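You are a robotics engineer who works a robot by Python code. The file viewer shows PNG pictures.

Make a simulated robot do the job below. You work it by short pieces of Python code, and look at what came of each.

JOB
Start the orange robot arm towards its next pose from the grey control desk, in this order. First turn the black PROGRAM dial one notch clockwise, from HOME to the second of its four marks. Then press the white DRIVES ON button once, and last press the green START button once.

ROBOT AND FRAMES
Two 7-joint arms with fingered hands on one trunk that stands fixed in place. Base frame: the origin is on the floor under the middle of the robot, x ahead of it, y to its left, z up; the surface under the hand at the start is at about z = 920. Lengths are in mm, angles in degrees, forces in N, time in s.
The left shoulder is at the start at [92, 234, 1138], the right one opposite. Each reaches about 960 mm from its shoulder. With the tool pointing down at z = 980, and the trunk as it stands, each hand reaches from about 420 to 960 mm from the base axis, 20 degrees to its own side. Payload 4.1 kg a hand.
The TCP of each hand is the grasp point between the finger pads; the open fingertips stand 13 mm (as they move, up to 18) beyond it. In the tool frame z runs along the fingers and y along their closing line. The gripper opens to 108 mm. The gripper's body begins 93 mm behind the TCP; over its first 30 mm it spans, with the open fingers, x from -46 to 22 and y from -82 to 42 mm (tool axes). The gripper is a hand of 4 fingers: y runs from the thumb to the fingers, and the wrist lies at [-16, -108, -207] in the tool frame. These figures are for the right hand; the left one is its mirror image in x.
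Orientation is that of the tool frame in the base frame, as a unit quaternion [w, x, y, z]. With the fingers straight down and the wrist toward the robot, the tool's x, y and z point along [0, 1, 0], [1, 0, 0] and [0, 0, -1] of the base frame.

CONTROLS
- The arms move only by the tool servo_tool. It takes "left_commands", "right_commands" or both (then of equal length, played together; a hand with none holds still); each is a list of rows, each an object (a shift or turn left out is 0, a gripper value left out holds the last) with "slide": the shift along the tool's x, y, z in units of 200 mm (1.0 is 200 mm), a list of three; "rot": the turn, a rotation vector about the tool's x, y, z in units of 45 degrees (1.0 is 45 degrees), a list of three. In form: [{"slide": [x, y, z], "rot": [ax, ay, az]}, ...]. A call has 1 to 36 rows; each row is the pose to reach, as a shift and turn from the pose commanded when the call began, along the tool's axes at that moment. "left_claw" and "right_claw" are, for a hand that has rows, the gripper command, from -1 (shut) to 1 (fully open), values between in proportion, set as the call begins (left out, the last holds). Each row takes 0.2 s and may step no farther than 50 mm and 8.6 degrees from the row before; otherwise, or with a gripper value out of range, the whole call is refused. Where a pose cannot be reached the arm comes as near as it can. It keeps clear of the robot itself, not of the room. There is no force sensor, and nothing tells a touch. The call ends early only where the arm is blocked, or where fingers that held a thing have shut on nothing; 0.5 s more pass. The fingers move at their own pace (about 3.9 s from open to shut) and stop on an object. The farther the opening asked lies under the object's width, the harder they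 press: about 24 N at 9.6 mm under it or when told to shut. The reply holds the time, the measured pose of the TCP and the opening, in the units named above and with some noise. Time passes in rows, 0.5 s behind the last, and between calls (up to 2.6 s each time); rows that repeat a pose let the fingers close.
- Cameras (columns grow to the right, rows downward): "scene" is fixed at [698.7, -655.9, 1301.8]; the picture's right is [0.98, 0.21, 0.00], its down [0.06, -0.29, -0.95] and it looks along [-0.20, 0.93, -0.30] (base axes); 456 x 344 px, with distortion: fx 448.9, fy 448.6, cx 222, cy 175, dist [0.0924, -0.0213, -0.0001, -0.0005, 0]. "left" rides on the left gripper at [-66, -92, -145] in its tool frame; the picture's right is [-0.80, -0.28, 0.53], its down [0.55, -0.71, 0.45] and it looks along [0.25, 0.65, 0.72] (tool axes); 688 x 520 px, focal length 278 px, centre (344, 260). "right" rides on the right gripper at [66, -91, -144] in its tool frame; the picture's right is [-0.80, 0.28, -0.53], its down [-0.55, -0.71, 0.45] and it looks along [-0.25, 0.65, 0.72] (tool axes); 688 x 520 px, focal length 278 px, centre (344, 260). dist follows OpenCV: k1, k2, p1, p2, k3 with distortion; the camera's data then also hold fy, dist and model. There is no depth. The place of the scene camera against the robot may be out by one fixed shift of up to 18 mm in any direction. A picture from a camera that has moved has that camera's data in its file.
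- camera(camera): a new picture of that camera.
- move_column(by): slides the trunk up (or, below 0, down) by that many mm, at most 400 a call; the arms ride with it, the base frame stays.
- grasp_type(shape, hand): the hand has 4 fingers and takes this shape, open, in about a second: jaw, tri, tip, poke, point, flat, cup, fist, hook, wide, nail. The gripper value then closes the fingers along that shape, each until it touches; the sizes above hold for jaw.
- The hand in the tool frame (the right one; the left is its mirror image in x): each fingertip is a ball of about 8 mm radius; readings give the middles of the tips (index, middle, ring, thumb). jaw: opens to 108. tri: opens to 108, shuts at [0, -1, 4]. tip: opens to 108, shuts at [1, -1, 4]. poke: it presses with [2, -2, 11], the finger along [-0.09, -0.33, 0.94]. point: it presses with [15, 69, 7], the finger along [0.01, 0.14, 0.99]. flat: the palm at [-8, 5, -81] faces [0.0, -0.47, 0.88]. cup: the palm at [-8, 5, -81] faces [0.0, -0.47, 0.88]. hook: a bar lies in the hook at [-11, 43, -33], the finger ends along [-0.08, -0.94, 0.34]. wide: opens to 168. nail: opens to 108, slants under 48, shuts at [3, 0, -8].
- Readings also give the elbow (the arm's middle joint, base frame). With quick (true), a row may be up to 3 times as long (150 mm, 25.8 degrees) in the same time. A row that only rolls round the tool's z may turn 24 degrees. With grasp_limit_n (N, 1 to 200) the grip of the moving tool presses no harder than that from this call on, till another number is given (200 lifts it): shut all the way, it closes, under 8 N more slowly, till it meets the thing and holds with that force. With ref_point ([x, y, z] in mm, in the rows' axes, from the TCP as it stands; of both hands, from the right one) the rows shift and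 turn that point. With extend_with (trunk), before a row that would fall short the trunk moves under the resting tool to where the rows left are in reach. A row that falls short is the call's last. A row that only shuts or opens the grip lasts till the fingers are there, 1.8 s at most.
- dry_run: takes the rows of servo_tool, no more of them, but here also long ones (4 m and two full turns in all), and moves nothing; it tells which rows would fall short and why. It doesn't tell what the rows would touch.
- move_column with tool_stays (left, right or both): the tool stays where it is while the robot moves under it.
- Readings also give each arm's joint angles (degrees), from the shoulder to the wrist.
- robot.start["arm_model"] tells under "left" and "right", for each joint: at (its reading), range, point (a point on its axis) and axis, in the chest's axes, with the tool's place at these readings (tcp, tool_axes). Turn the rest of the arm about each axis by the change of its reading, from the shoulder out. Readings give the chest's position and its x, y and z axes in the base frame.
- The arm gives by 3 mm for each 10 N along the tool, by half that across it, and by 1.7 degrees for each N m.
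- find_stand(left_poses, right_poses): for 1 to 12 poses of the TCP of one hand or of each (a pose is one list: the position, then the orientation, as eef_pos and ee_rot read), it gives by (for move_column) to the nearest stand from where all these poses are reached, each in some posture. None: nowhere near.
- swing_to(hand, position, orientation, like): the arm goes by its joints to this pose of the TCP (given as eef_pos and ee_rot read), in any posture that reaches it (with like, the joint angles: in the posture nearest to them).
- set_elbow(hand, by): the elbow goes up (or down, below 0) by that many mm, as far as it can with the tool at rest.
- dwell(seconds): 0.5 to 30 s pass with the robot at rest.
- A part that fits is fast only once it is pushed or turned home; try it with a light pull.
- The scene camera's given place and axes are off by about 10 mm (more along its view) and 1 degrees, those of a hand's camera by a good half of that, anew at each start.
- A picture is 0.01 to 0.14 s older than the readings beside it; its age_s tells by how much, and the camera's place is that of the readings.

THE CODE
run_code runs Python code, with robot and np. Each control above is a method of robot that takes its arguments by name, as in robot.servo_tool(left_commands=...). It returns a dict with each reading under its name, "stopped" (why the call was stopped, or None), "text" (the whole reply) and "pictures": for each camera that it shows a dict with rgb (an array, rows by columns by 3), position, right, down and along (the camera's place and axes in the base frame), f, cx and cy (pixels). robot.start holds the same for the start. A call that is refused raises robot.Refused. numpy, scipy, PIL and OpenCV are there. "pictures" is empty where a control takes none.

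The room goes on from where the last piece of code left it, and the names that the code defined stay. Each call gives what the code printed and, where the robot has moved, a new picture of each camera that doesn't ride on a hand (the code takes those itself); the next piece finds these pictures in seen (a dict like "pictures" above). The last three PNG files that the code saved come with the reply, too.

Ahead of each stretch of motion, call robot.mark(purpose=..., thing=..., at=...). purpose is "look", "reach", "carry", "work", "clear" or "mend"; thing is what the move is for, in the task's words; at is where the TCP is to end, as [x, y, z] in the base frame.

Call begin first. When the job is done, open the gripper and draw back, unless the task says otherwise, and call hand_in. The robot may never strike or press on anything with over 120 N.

Request:
begin()

```text
The code runs in /workdir/runs/start0.
t: 0.0
left_eef_pos: [582.5, 255.0, 1219.9]
left_ee_rot: [-0.001, 0.707, 0.708, 0.0]
left_width: 107.6
left_shape: jaw
left_fingertips: [[-9.2, 61.0, 4.5], [9.8, 62.7, 4.1], [28.1, 61.6, 0.3], [7.2, -61.5, 1.6]]
left_joint angles: [83.0, 69.2, -33.1, 119.0, 82.9, -106.6, 63.6]
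left_elbow: [343.1, 515.0, 1219.5]
right_eef_pos: [641.3, -209.5, 1207.6]
right_ee_rot: [-0.002, 0.707, 0.708, -0.001]
right_width: 107.6
right_shape: jaw
right_fingertips: [[9.4, 61.5, 4.5], [-9.8, 62.7, 3.9], [-27.8, 61.7, 0.5], [-6.8, -61.0, 1.5]]
right_joint angles: [83.1, 56.5, -34.6, 110.2, 72.1, -109.3, 61.2]
right_elbow: [400.6, -455.2, 1195.7]
trunk travel left (down, up): [-626.0, 314.0]
chest position: [4.5, 1.2, 1119.1]
chest axes: [[1.0, -0.0002, -0.0042], [0.0002, 1.0, -0.0003], [0.0042, 0.0003, 1.0]]
at 0 s; pictures: scene
```

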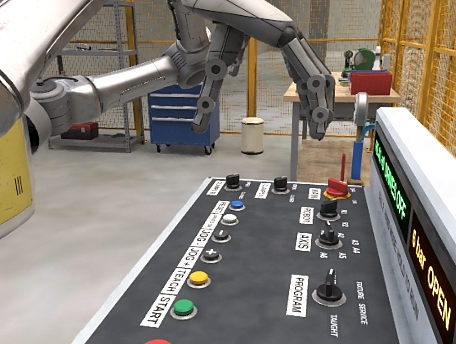

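```python
from PIL import Image
import cv2
print(robot.start.keys())
print(robot.start['arm_model'])
P={}
for c in ['scene','left','right']:
    r=robot.camera(camera=c)
    p=r['pictures'][c]; P[c]=p
    print(c,{k:v for k,v in p.items() if k!='rgb'})
    im=Image.fromarray(p['rgb'])
    s=3 if c=='scene' else 2
    im.resize((im.width*s,im.height*s),Image.LANCZOS).save(c+'0.png')
```

```text
dict_keys(['stopped', 'text', 't', 'left_eef_pos', 'left_ee_rot', 'left_width', 'left_shape', 'left_fingertips', 'left_joint angles', 'left_elbow', 'right_eef_pos', 'right_ee_rot', 'right_width', 'right_shape', 'right_fingertips', 'right_joint angles', 'right_elbow', 'trunk travel left (down, up)', 'chest position', 'chest axes', 'pictures', 'arm_model'])
{'left': {'at': [82.95, 69.17, -33.13, 118.99, 82.94, -106.59, 63.56], 'range': [[-66.0, 170.0], [-23.0, 147.0], [-147.0, 147.0], [2.0, 144.0], [-164.0, 164.0], [-115.0, 115.0], [-172.0, 172.0]], 'point': [[65.2, 165.4, 0.6], [86.8, 233.3, 19.0], [156.9, 322.3, 37.7], [337.2, 512.6, 101.9], [379.5, 434.9, 167.6], [463.0, 271.2, 312.2], [496.4, 271.2, 268.5]], 'axis': [[0.0013, -0.9553, -0.2958], [0.1187, -0.2935, 0.9486], [-0.6106, -0.7749, -0.1634], [0.5908, -0.3084, -0.7455], [-0.1653, 0.8582, -0.4859], [-0.7111, -0.4451, -0.5442], [-0.6077, -0.0001, 0.7942]], 'slides': [False, False, False, False, False, False, False], 'tcp': [572.7, 255.1, 106.0], 'tool_axes': [[0.0001, 1.0, 0.0002], [1.0, -0.0001, 0.0074], [0.0074, 0.0002, -1.0]]}, 'right': {'at': [83.1, 56.49, -34.64, 110.22, 72.12, -109.27, 61.2], 'range': [[-66.0, 170.0], [-23.0, 147.0], [-147.0, 147.0], [2.0, 144.0], [-164.0, 164.0], [-115.0, 115.0], [-172.0, 172.0]], 'point': [[65.2, -166.0, 0.5], [86.8, -233.9, 18.9], [174.9, -306.6, 30.5], [395.0, -455.7, 77.0], [439.7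, -379.9, 143.5], [521.0, -225.6, 299.1], [554.5, -225.6, 255.4]], 'axis': [[-0.0013, -0.9554, 0.2953], [-0.1162, -0.2931, -0.949], [0.7678, -0.6326, 0.1014], [-0.4523, -0.4231, 0.7851], [0.1604, 0.8273, 0.5384], [0.696, -0.4816, 0.5326], [0.6077, 0.0, -0.7942]], 'slides': [False, False, False, False, False, False, False], 'tcp': [630.8, -209.4, 92.9], 'tool_axes': [[-0.0002, 1.0, -0.0001], [1.0, 0.0002, 0.0074], [0.0074, -0.0001, -1.0]]}}
scene {'position': array([ 698.7, -655.9, 1301.8]), 'right': array([0.9775, 0.2109, 0.    ]), 'down': array([ 0.0634, -0.2941, -0.9537]), 'along': array([-0.2011,  0.9322, -0.3009]), 'f': 448.9, 'cx': 222.0, 'cy': 175.0, 'fy': 448.6, 'dist': array([ 0.0924, -0.0213, -0.0001, -0.0005,  0.    ]), 'model': 'radial', 'age_s': 0.101}
left {'position': array([ 492.2,  189.2, 1364.2]), 'right': array([-0.2843, -0.7969, -0.5331]), 'down': array([-0.7055,  0.5503, -0.4465]), 'along': array([ 0.6492,  0.2492, -0.7186]), 'f': 278.0, 'cx': 344.0, 'cy': 260.0, 'age_s': 0.03}
right {'position': array([ 549.5, -143.2, 1351.4]), 'right': array([ 0.2834, -0.7969,  0.5335]), 'down': array([-0.7068, -0.5495, -0.4456]), 'along': array([ 0.6482, -0.2507, -0.719 ]), 'f': 278.0, 'cx': 344.0, 'cy': 260.0, 'age_s': 0.041}
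at 0 s; pictures: scene0.png, left0.png, right0.png
```

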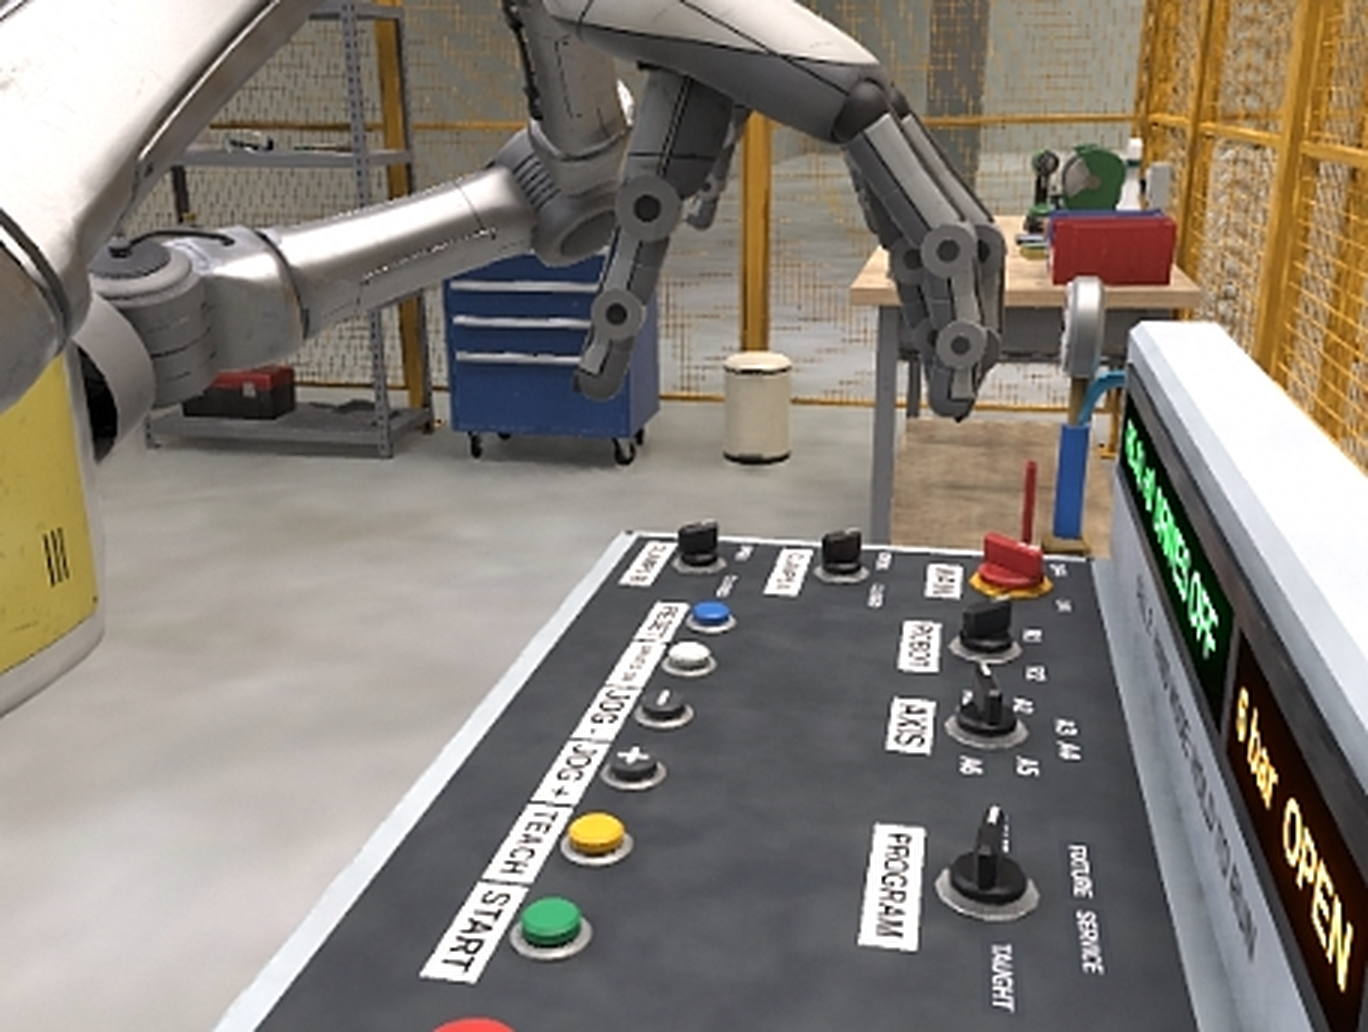

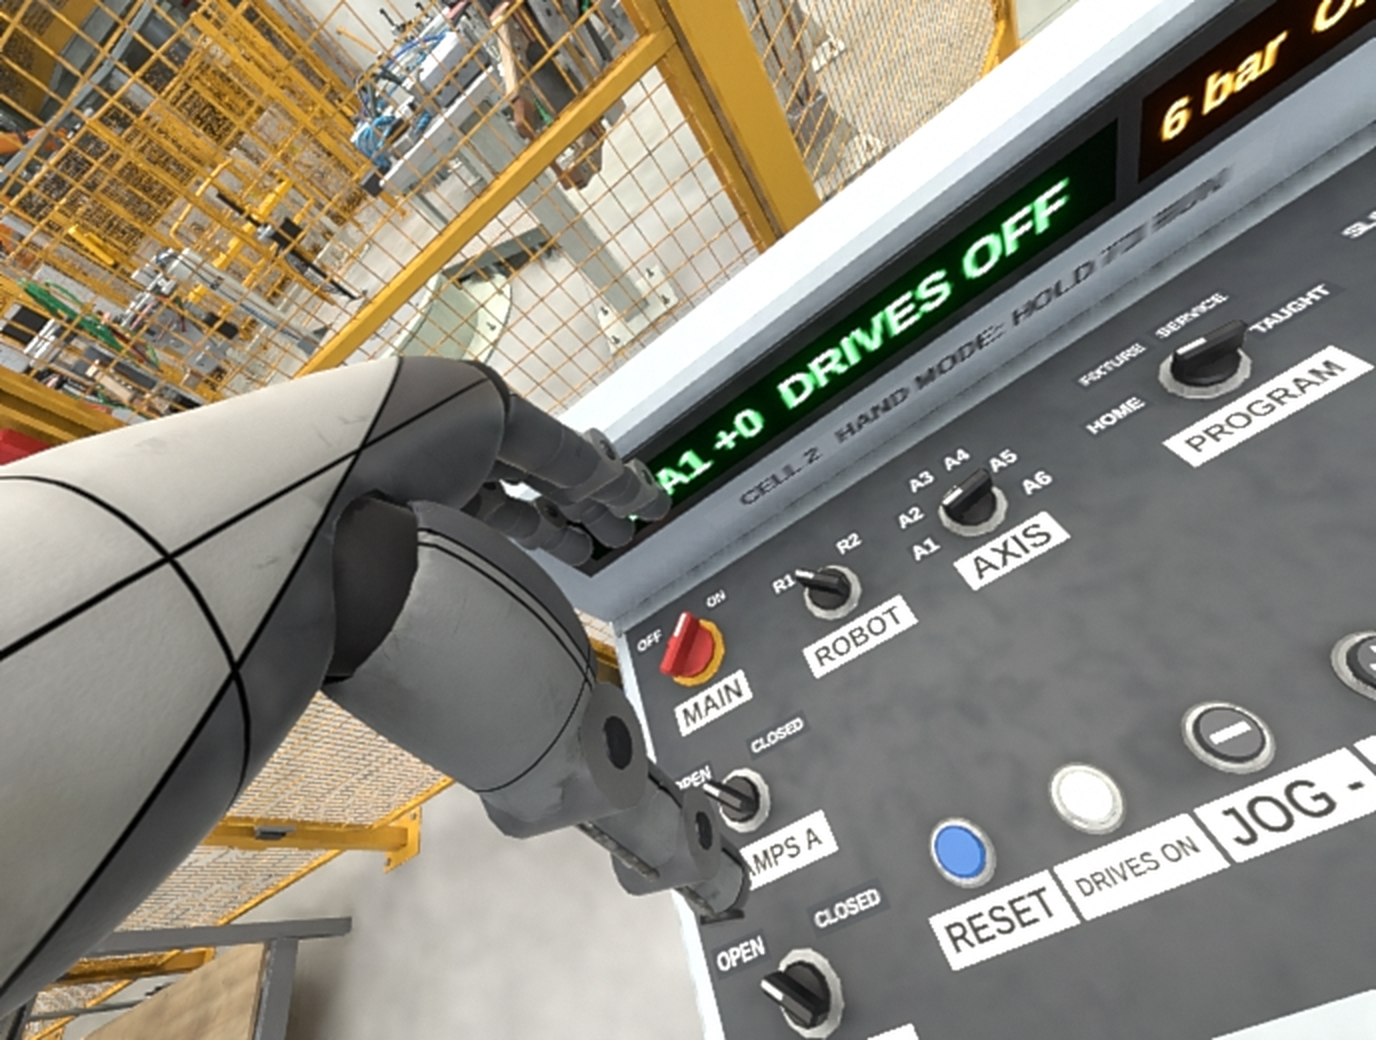

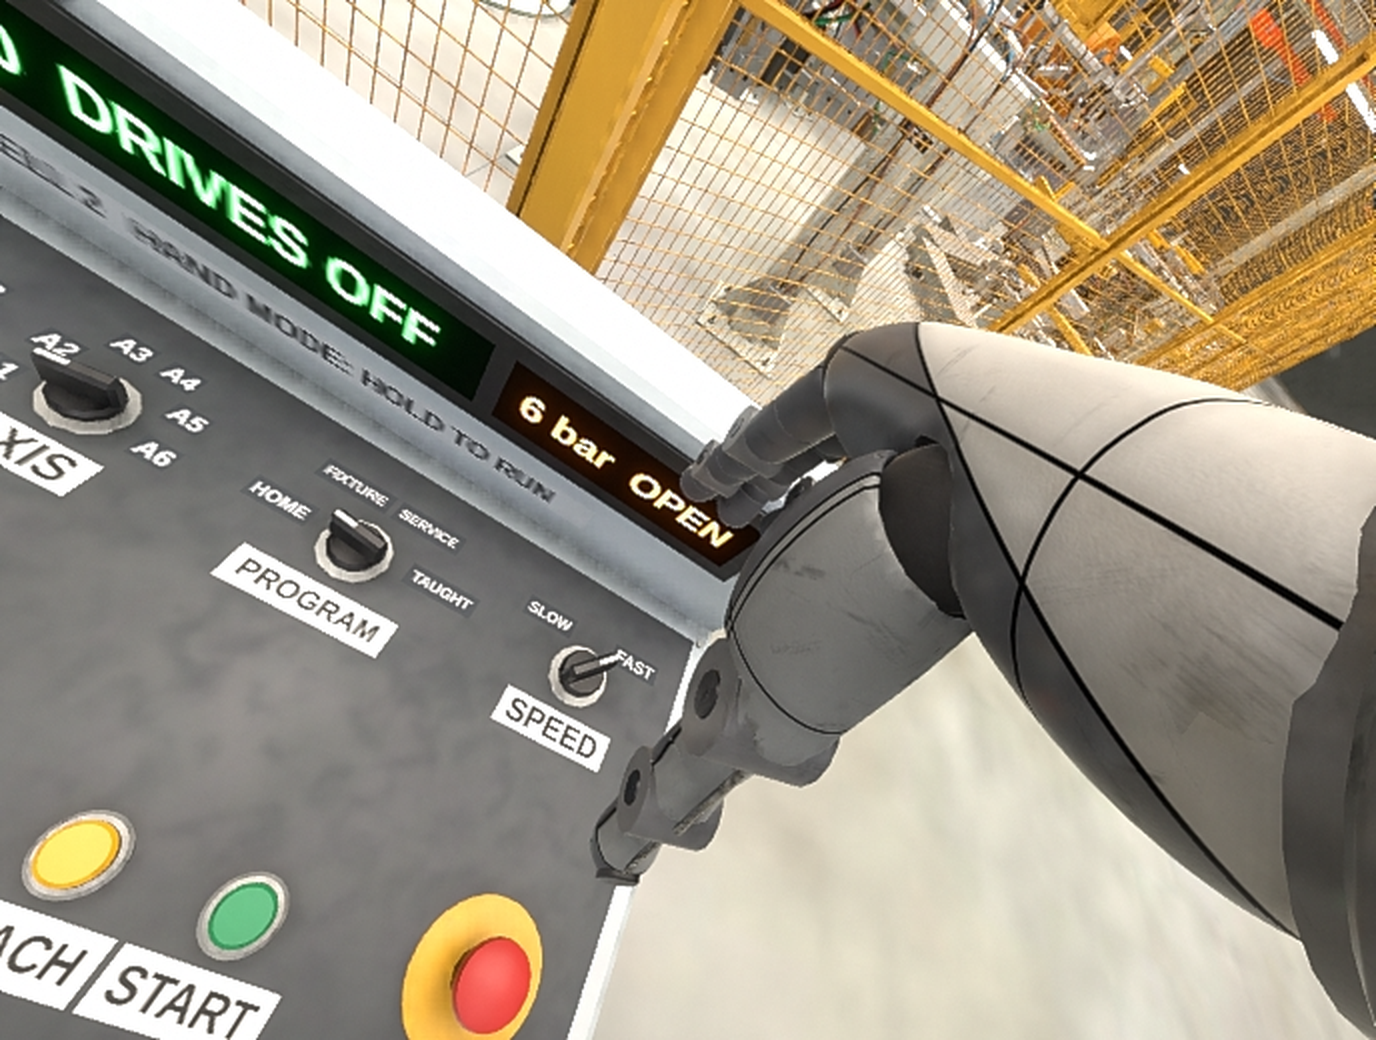

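```python
from PIL import ImageDraw
def crop(p,box,s,name=None,grid=10):
    im=Image.fromarray(p['rgb']).crop(box)
    im=im.resize((im.width*s,im.height*s),Image.BICUBIC)
    d=ImageDraw.Draw(im)
    if grid:
        for x in range((box[0]//grid+1)*grid,box[2],grid):
            X=(x-box[0]+0.5)*s
            d.line([(X,0),(X,8)],fill=(255,0,0)); d.text((X+2,8),str(x),fill=(255,255,0))
        for y in range((box[1]//grid+1)*grid,box[3],grid):
            Y=(y-box[1]+0.5)*s
            d.line([(0,Y),(8,Y)],fill=(255,0,0)); d.text((10,Y-5),str(y),fill=(255,255,0))
    if name: im.save(name)
    return im
crop(P['scene'],(280,250,380,344),10,'a.png')
crop(P['left'],(530,130,688,240),8,'b.png')
crop(P['right'],(100,220,250,335),8,'c.png')
```

```text
at 0 s; pictures: a.png, b.png, c.png
```

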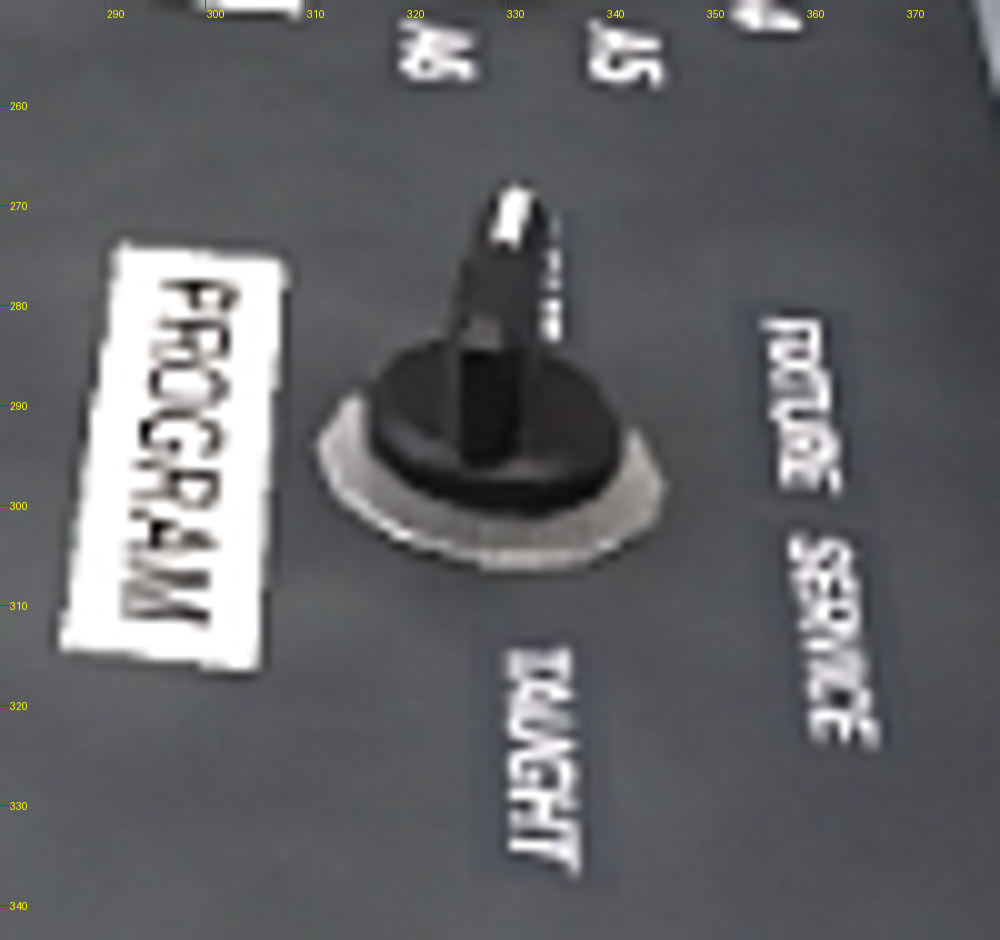

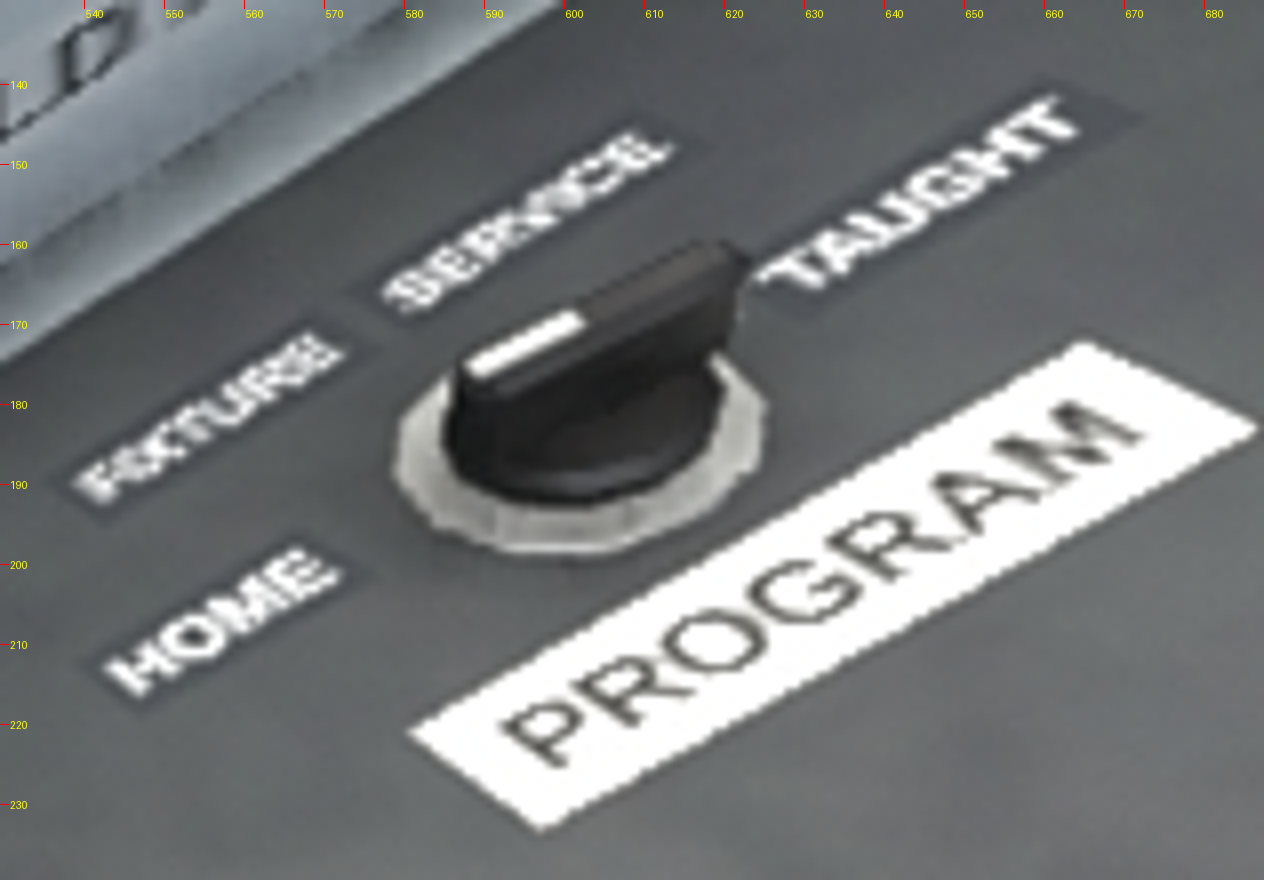

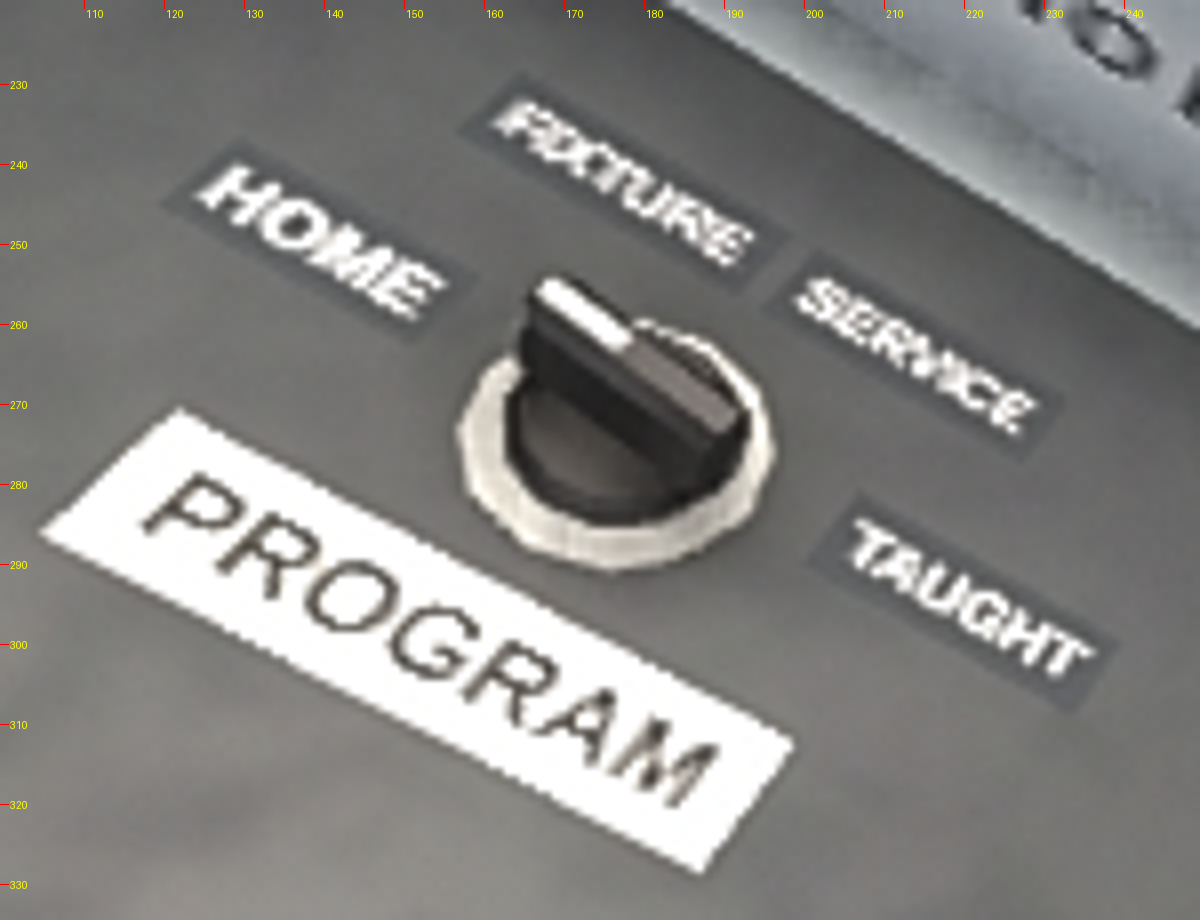

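```python
crop(P['scene'],(130,190,270,344),8,'a.png')
crop(P['left'],(450,300,688,500),5,'b.png')
crop(P['right'],(0,380,290,520),5,'c.png')
```

```text
at 0 s; pictures: a.png, b.png, c.png
```

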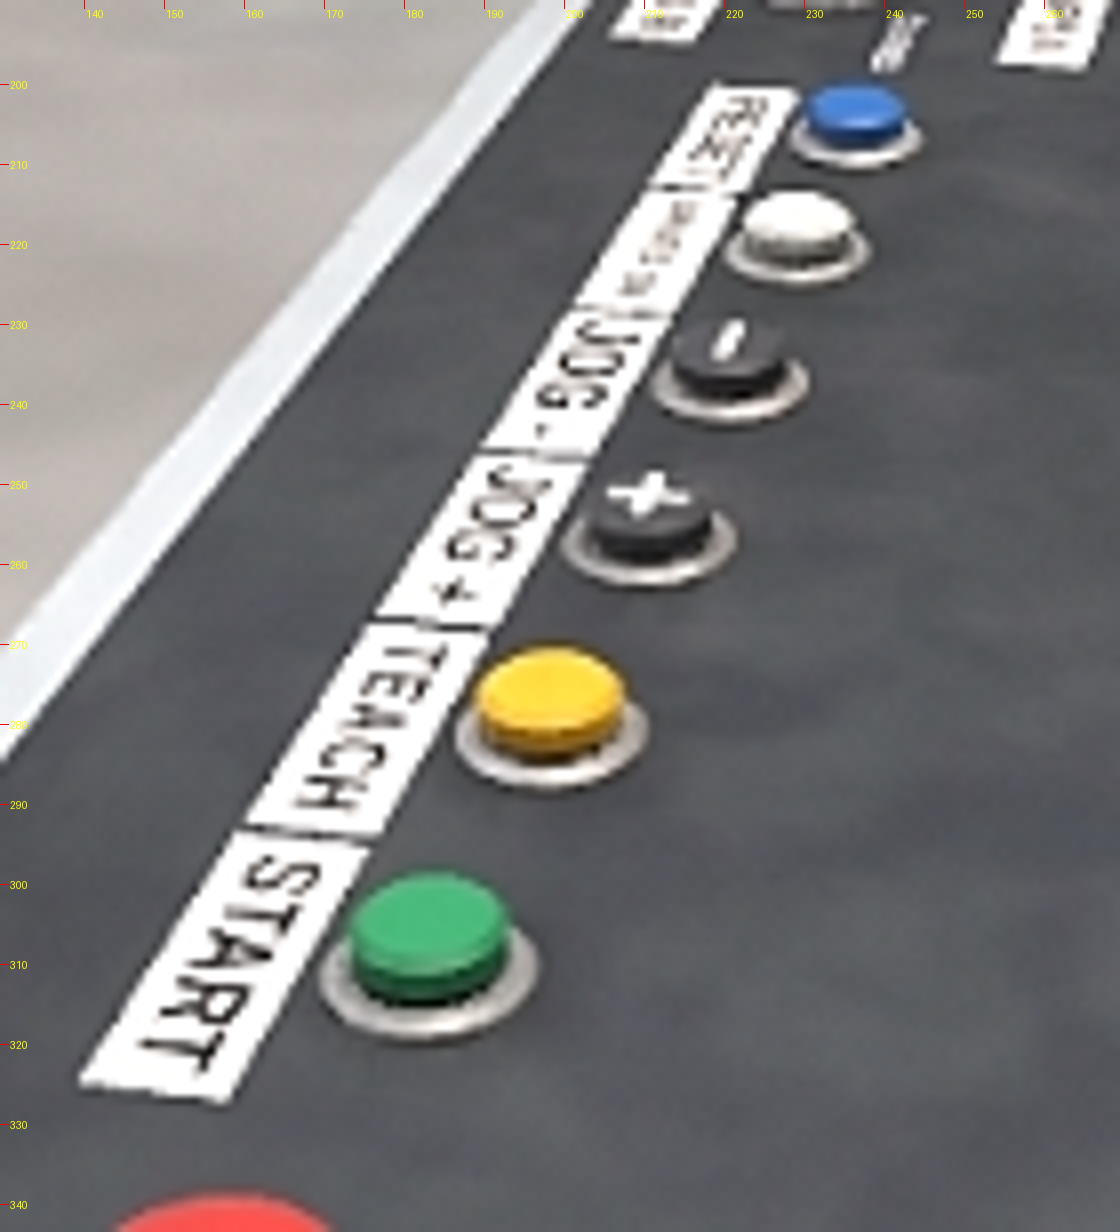

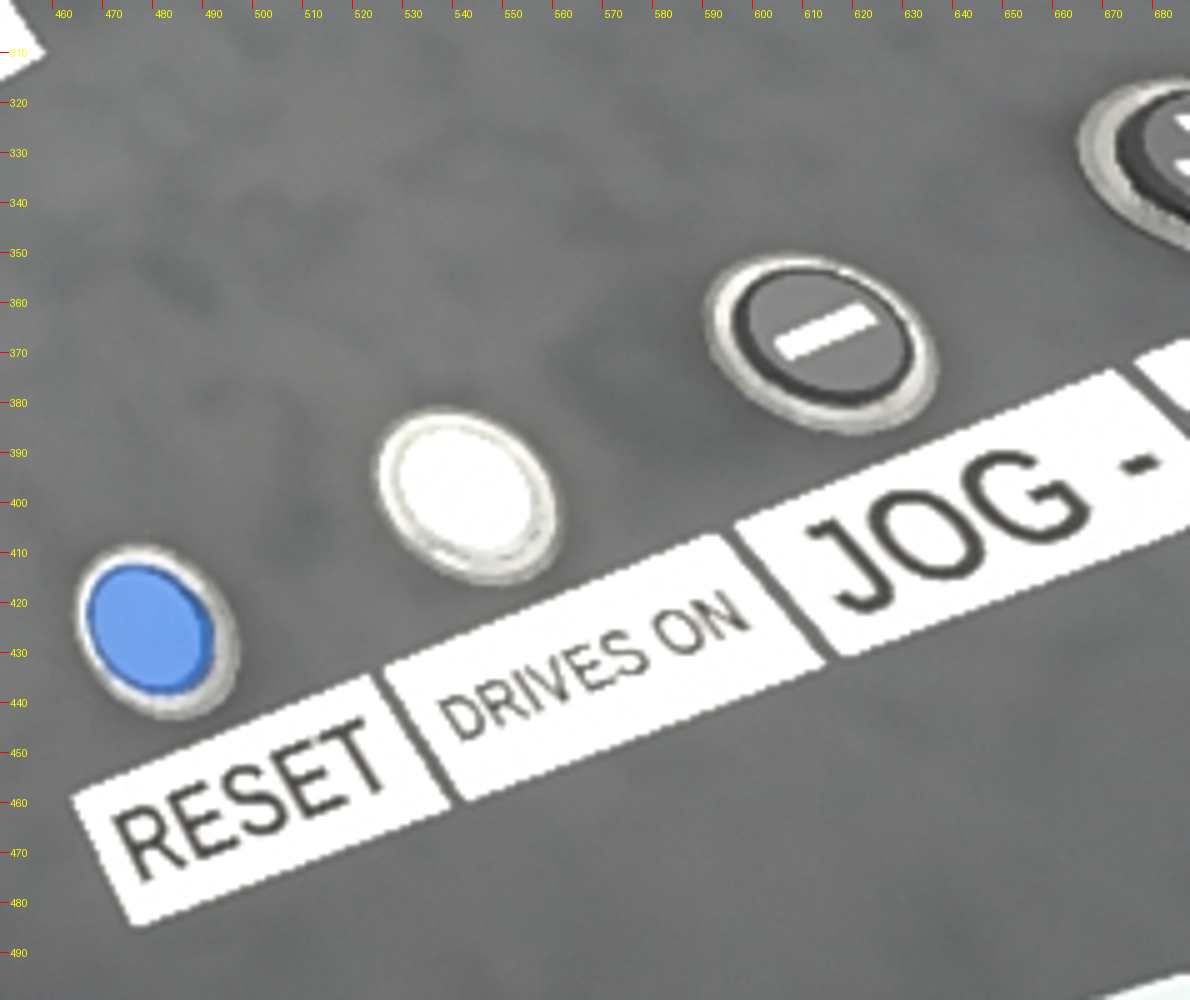

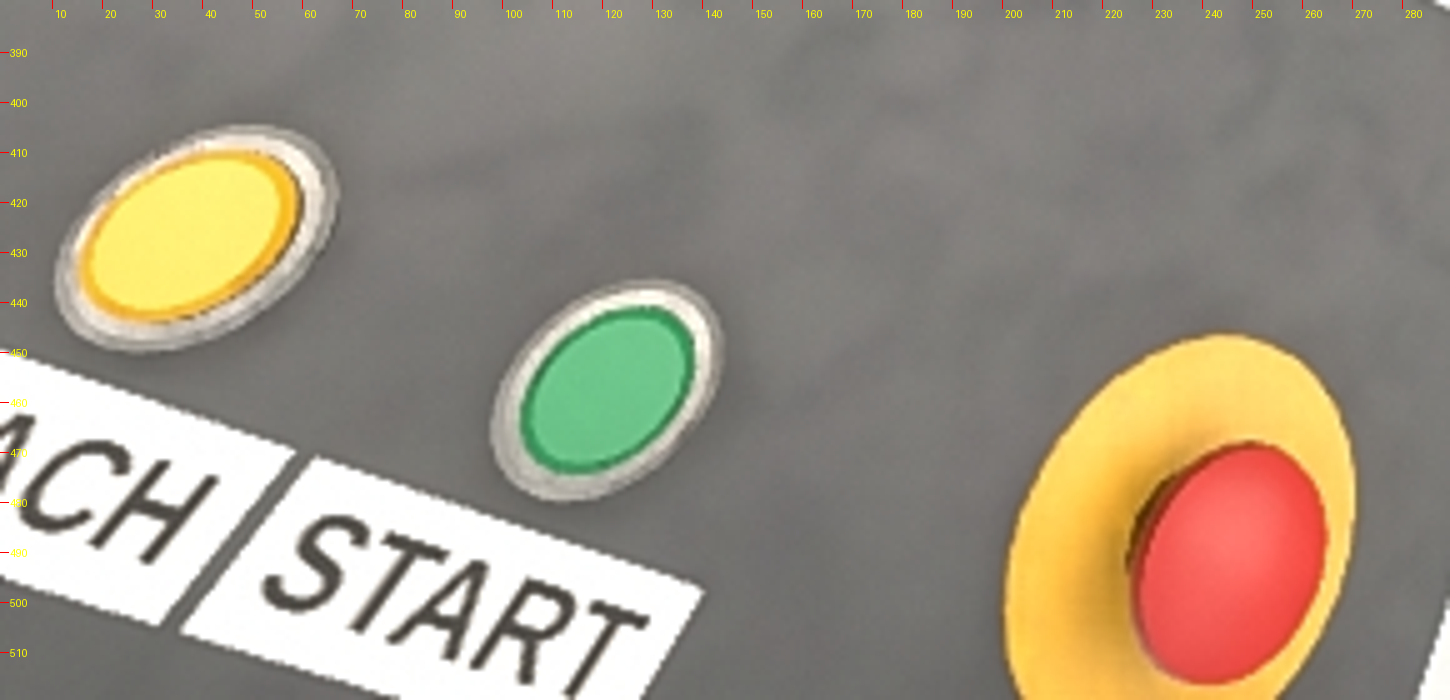

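```python
def ray(p,uv):
    u,v=uv
    if 'dist' in p:
        K=np.array([[p['f'],0,p['cx']],[0,p.get('fy',p['f']),p['cy']],[0,0,1]])
        x,y=cv2.undistortPoints(np.array([[[u,v]]],float),K,np.array(p['dist'])).ravel()
    else:
        x=(u-p['cx'])/p['f']; y=(v-p['cy'])/p['f']
    d=x*np.array(p['right'])+y*np.array(p['down'])+np.array(p['along'])
    return np.array(p['position'],float),d/np.linalg.norm(d)
def proj(p,X):
    d=np.array(X,float)-p['position']
    x,y,z=d@p['right'],d@p['down'],d@p['along']
    x/=z;y/=z
    if 'dist' in p:
        k1,k2,p1,p2,k3=p['dist']; r2=x*x+y*y
        f=1+k1*r2+k2*r2*r2+k3*r2**3
        x,y=x*f+2*p1*x*y+p2*(r2+2*x*x), y*f+p1*(r2+2*y*y)+2*p2*x*y
    return np.array([p['cx']+p['f']*x,p['cy']+p.get('fy',p['f'])*y])
def tri(obs):
    A=np.zeros((3,3));b=np.zeros(3)
    for p,uv in obs:
        o,d=ray(p,uv); M=np.eye(3)-np.outer(d,d); A+=M;b+=M@o
    X=np.linalg.solve(A,b)
    return X,[np.round(proj(p,X)-uv,1).tolist() for p,uv in obs]
def px(box,s,X,Y): return (box[0]+X/s-0.5, box[1]+Y/s-0.5)
sA=lambda X,Y:px((280,250),10,X,Y); lA=lambda X,Y:px((530,130),8,X,Y); rA=lambda X,Y:px((100,220),8,X,Y)
sB=lambda X,Y:px((130,190),8,X,Y); lB=lambda X,Y:px((450,300),5,X,Y); rB=lambda X,Y:px((0,380),5,X,Y)
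F={
 'prog_TL':dict(scene=sA(287,260),left=lA(405,732),right=rA(180,406)),
 'prog_BL':dict(scene=sA(114,243),left=lA(542,833),right=rA(37,534)),
 'prog_TR':dict(scene=sA(259,671),left=lA(1085,340),right=rA(797,743)),
 'prog_BR':dict(scene=sA(59,650),left=lA(1263,428),right=rA(702,876)),
 'mark_out':dict(scene=sA(518,188),left=lA(470,371),right=rA(541,284)),
 'mark_in':dict(scene=sA(507,243),left=lA(582,316),right=rA(628,341)),
 'bar_end':dict(scene=sA(482,345),left=lA(728,248),right=rA(733,420)),
 'ring':dict(scene=sA(491,468),left=lA(580,447),right=rA(616,443)),
 'green':dict(scene=sB(430,922),right=rB(608,390)),
 'yellow':dict(scene=sB(551,690),right=rB(186,236)),
 'white':dict(scene=sB(799,216),left=lB(464,490)),
 'blue':dict(scene=sB(856,106),left=lB(147,628)),
 'minus':dict(scene=sB(730,340),left=lB(826,332)),
 'start_TL':dict(scene=sB(371,847),right=rB(316,455)),
 'start_TR':dict(scene=sB(229,1103),right=rB(705,591)),
 'start_BL':dict(scene=sB(238,833),right=rB(179,632)),
 'dr_TL':dict(scene=sB(739,196),left=lB(383,668)),
 'dr_BL':dict(scene=sB(646,191),left=lB(467,802)),
 'dr_TR':dict(scene=sB(676,311),left=lB(717,532)),
 'dr_BR':dict(scene=sB(574,304),left=lB(828,662)),
 'res_TL':dict(scene=sB(800,90),left=lB(70,796)),
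 'res_BL':dict(scene=sB(714,85),left=lB(135,928)),
}
X0={}
for k,o in F.items():
    X,e=tri([(P[c],uv) for c,uv in o.items()]); X0[k]=X
    s=''
    if 'left' in o and 'right' in o:
        X2,e2=tri([(P[c],o[c]) for c in ['left','right']]); s=f'| LR {X2.round(1)} {e2}'
    print(k,X.round(1),e,s)
```

```text
prog_TL [693.8  -8.9 932.2] [[-3.0, 1.8], [-1.5, -2.4], [-1.0, -1.8]] | LR [693.1  -9.9 927. ] [[-0.6, -0.5], [-0.5, 0.7]]
prog_BL [666.5  -8.7 931.9] [[-3.1, 1.6], [-1.9, -2.5], [-1.0, -1.8]] | LR [665.4  -9.7 927.2] [[-0.8, -0.6], [-0.6, 0.9]]
prog_TR [ 693.2 -118.   932.5] [[-3.5, 1.5], [-2.1, -2.1], [-0.5, -1.3]] | LR [ 692.  -119.5  928.7] [[-0.8, -0.5], [-0.4, 0.8]]
prog_BR [ 666.6 -118.3  931.9] [[-3.4, 1.5], [-2.4, -2.4], [-0.9, -1.2]] | LR [ 665.5 -120.1  927.5] [[-1.1, -0.6], [-0.5, 1.0]]
mark_out [726.5 -44.4 968.5] [[-3.0, 1.8], [-1.4, -2.0], [-0.4, -1.7]] | LR [725.7 -45.4 964.8] [[-0.4, -0.3], [-0.3, 0.5]]
mark_in [724.7 -60.6 968.7] [[-3.0, 1.7], [-1.9, -2.1], [-0.4, -1.1]] | LR [723.6 -61.6 965.6] [[-0.8, -0.6], [-0.5, 0.9]]
bar_end [722.3 -81.9 965.8] [[-2.3, 0.8], [-2.3, -1.4], [0.0, -0.1]] | LR [720.7 -82.2 965.3] [[-1.0, -0.7], [-0.6, 1.1]]
ring [723.6 -63.2 933.4] [[-3.7, 1.7], [-2.3, -2.3], [-0.3, -1.3]] | LR [722.  -64.3 930. ] [[-0.9, -0.7], [-0.6, 0.9]]
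green [ 530.3 -142.9  946.1] [[-2.5, 0.0], [1.7, -4.1]] 
yellow [530.3 -64.9 946. ] [[-2.5, 0.1], [2.7, -4.7]] 
white [528.8 175.5 944.8] [[-2.8, 0.2], [-4.7, -4.5]] 
blue [529.1 254.4 944.9] [[-2.6, 0.3], [-3.8, -4.6]] 
minus [528.4  96.3 946.3] [[-3.0, 0.1], [-5.7, -4.2]] 
start_TL [ 507.5 -105.8  934.7] [[-2.4, -0.0], [2.3, -4.5]] 
start_TR [ 507.2 -180.5  934.2] [[-2.8, -0.1], [1.6, -4.7]] 
start_BL [ 481.8 -106.   934.7] [[-2.5, -0.2], [2.8, -5.5]] 
dr_TL [505.3 212.8 933.4] [[-2.6, 0.1], [-4.4, -4.8]] 
dr_BL [479.3 213.2 932.7] [[-2.8, -0.0], [-5.1, -5.7]] 
dr_TR [505.3 137.7 933.4] [[-3.0, 0.0], [-5.7, -4.9]] 
dr_BR [479.5 137.2 933.4] [[-2.9, -0.1], [-6.3, -5.4]] 
res_TL [505.7 292.5 933.8] [[-2.6, 0.2], [-3.6, -5.0]] 
res_BL [479.9 292.3 933.7] [[-2.8, 0.1], [-4.3, -6.1]]
at 0 s; pictures: none, as the robot has not moved
```

```python
crop(P['scene'],(180,60,350,160),8,'a.png')
crop(P['scene'],(270,90,456,344),5,'b.png')
crop(P['left'],(280,30,688,380),3,'c.png',20)
```

```text
at 0 s; pictures: a.png, b.png, c.png
```

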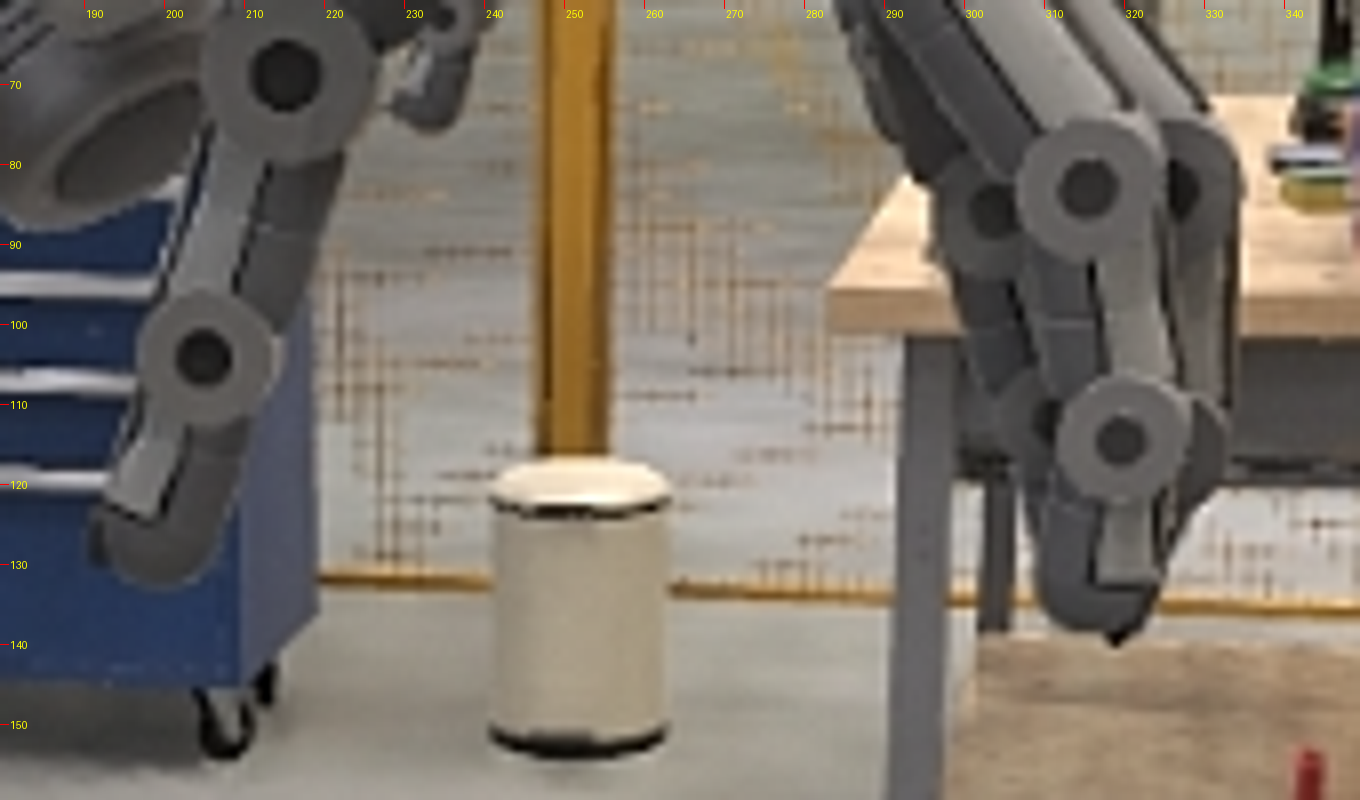

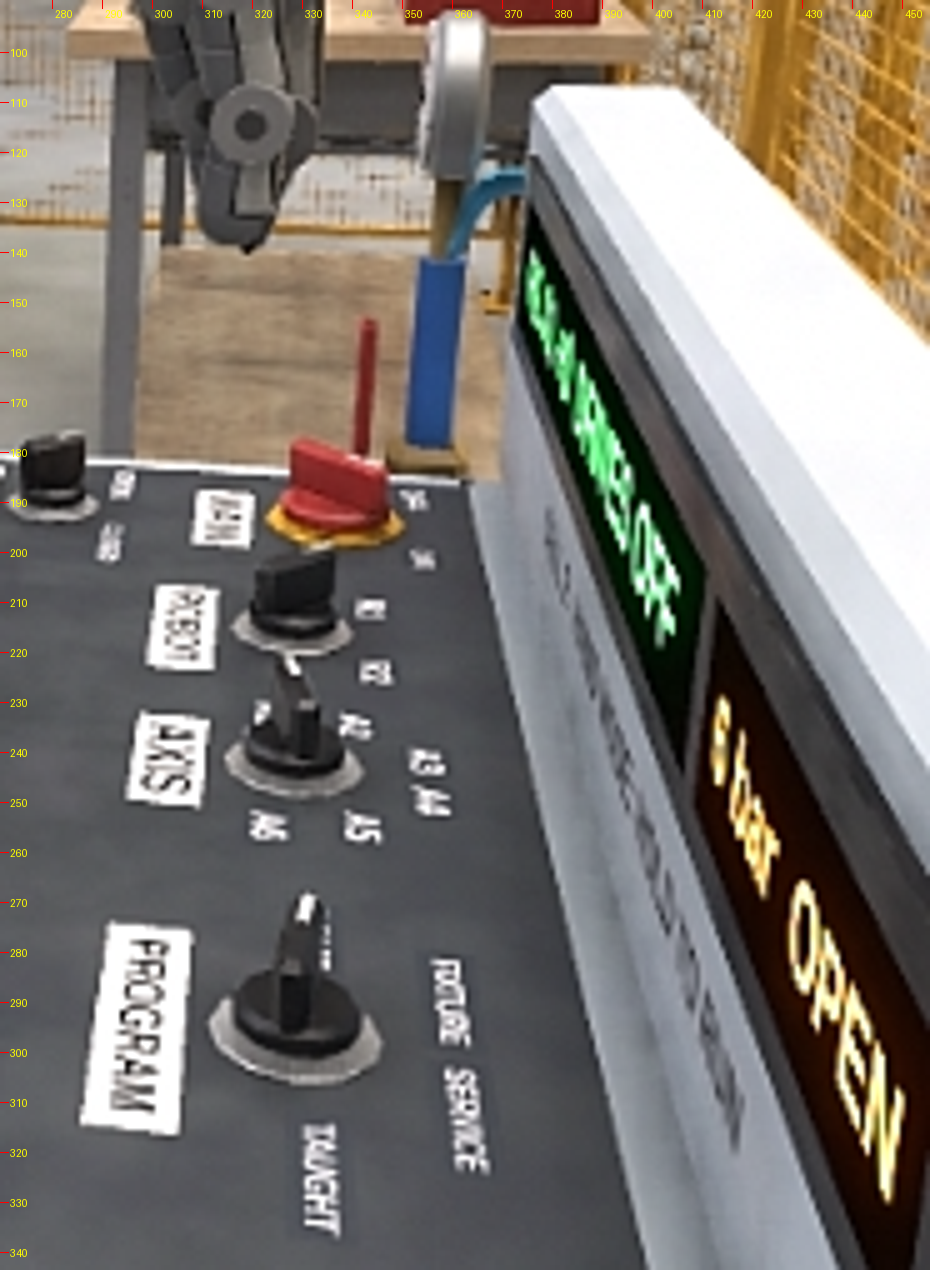

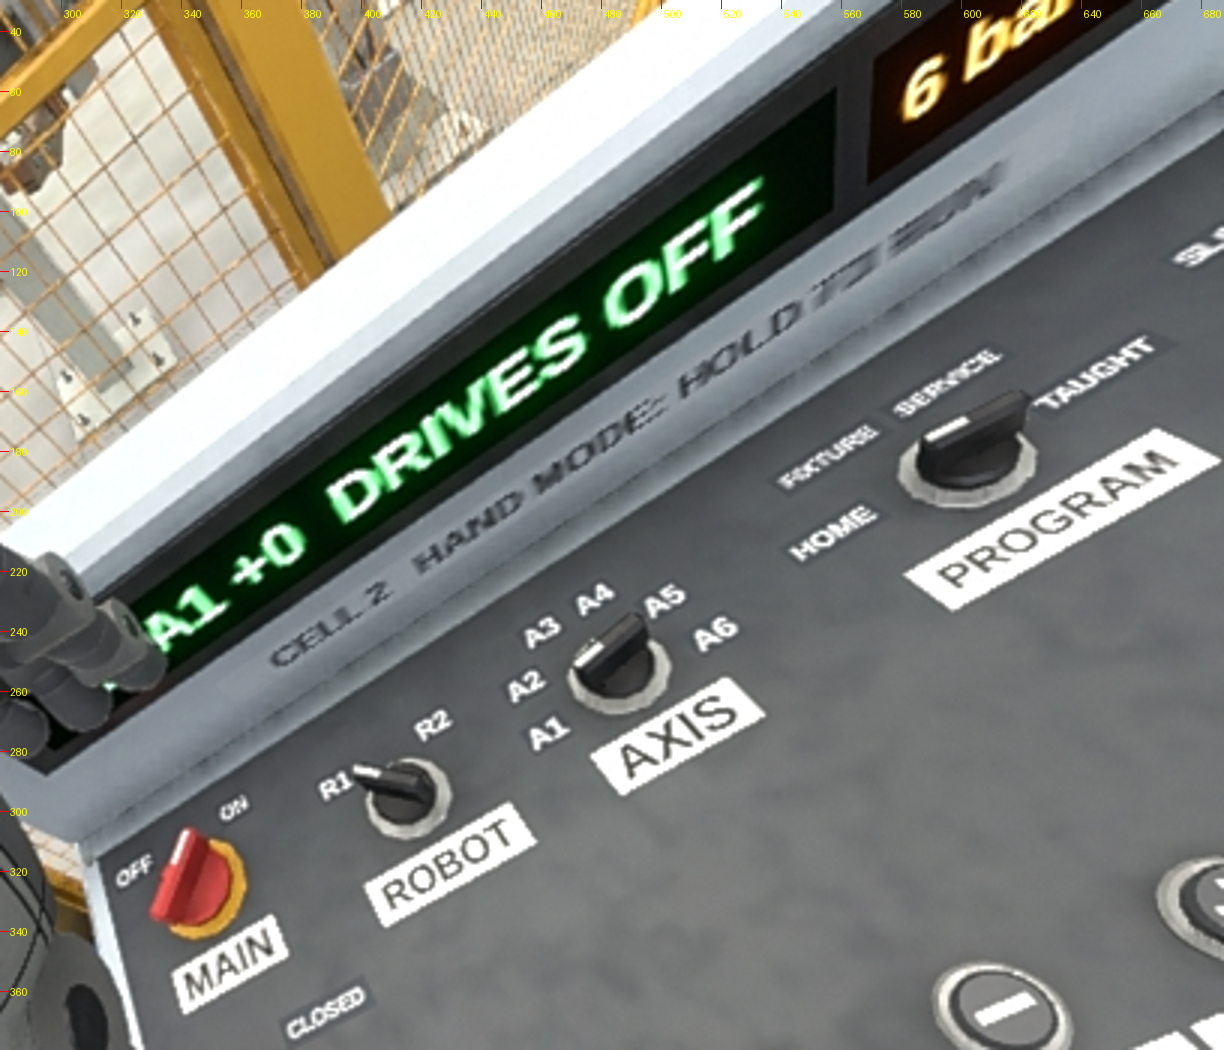

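```python
crop(P['right'],(0,130,400,400),3,'a.png',20)
crop(P['left'],(220,180,400,480),4,'b.png')
crop(P['right'],(280,170,460,470),4,'c.png')
```

```text
at 0 s; pictures: a.png, b.png, c.png
```

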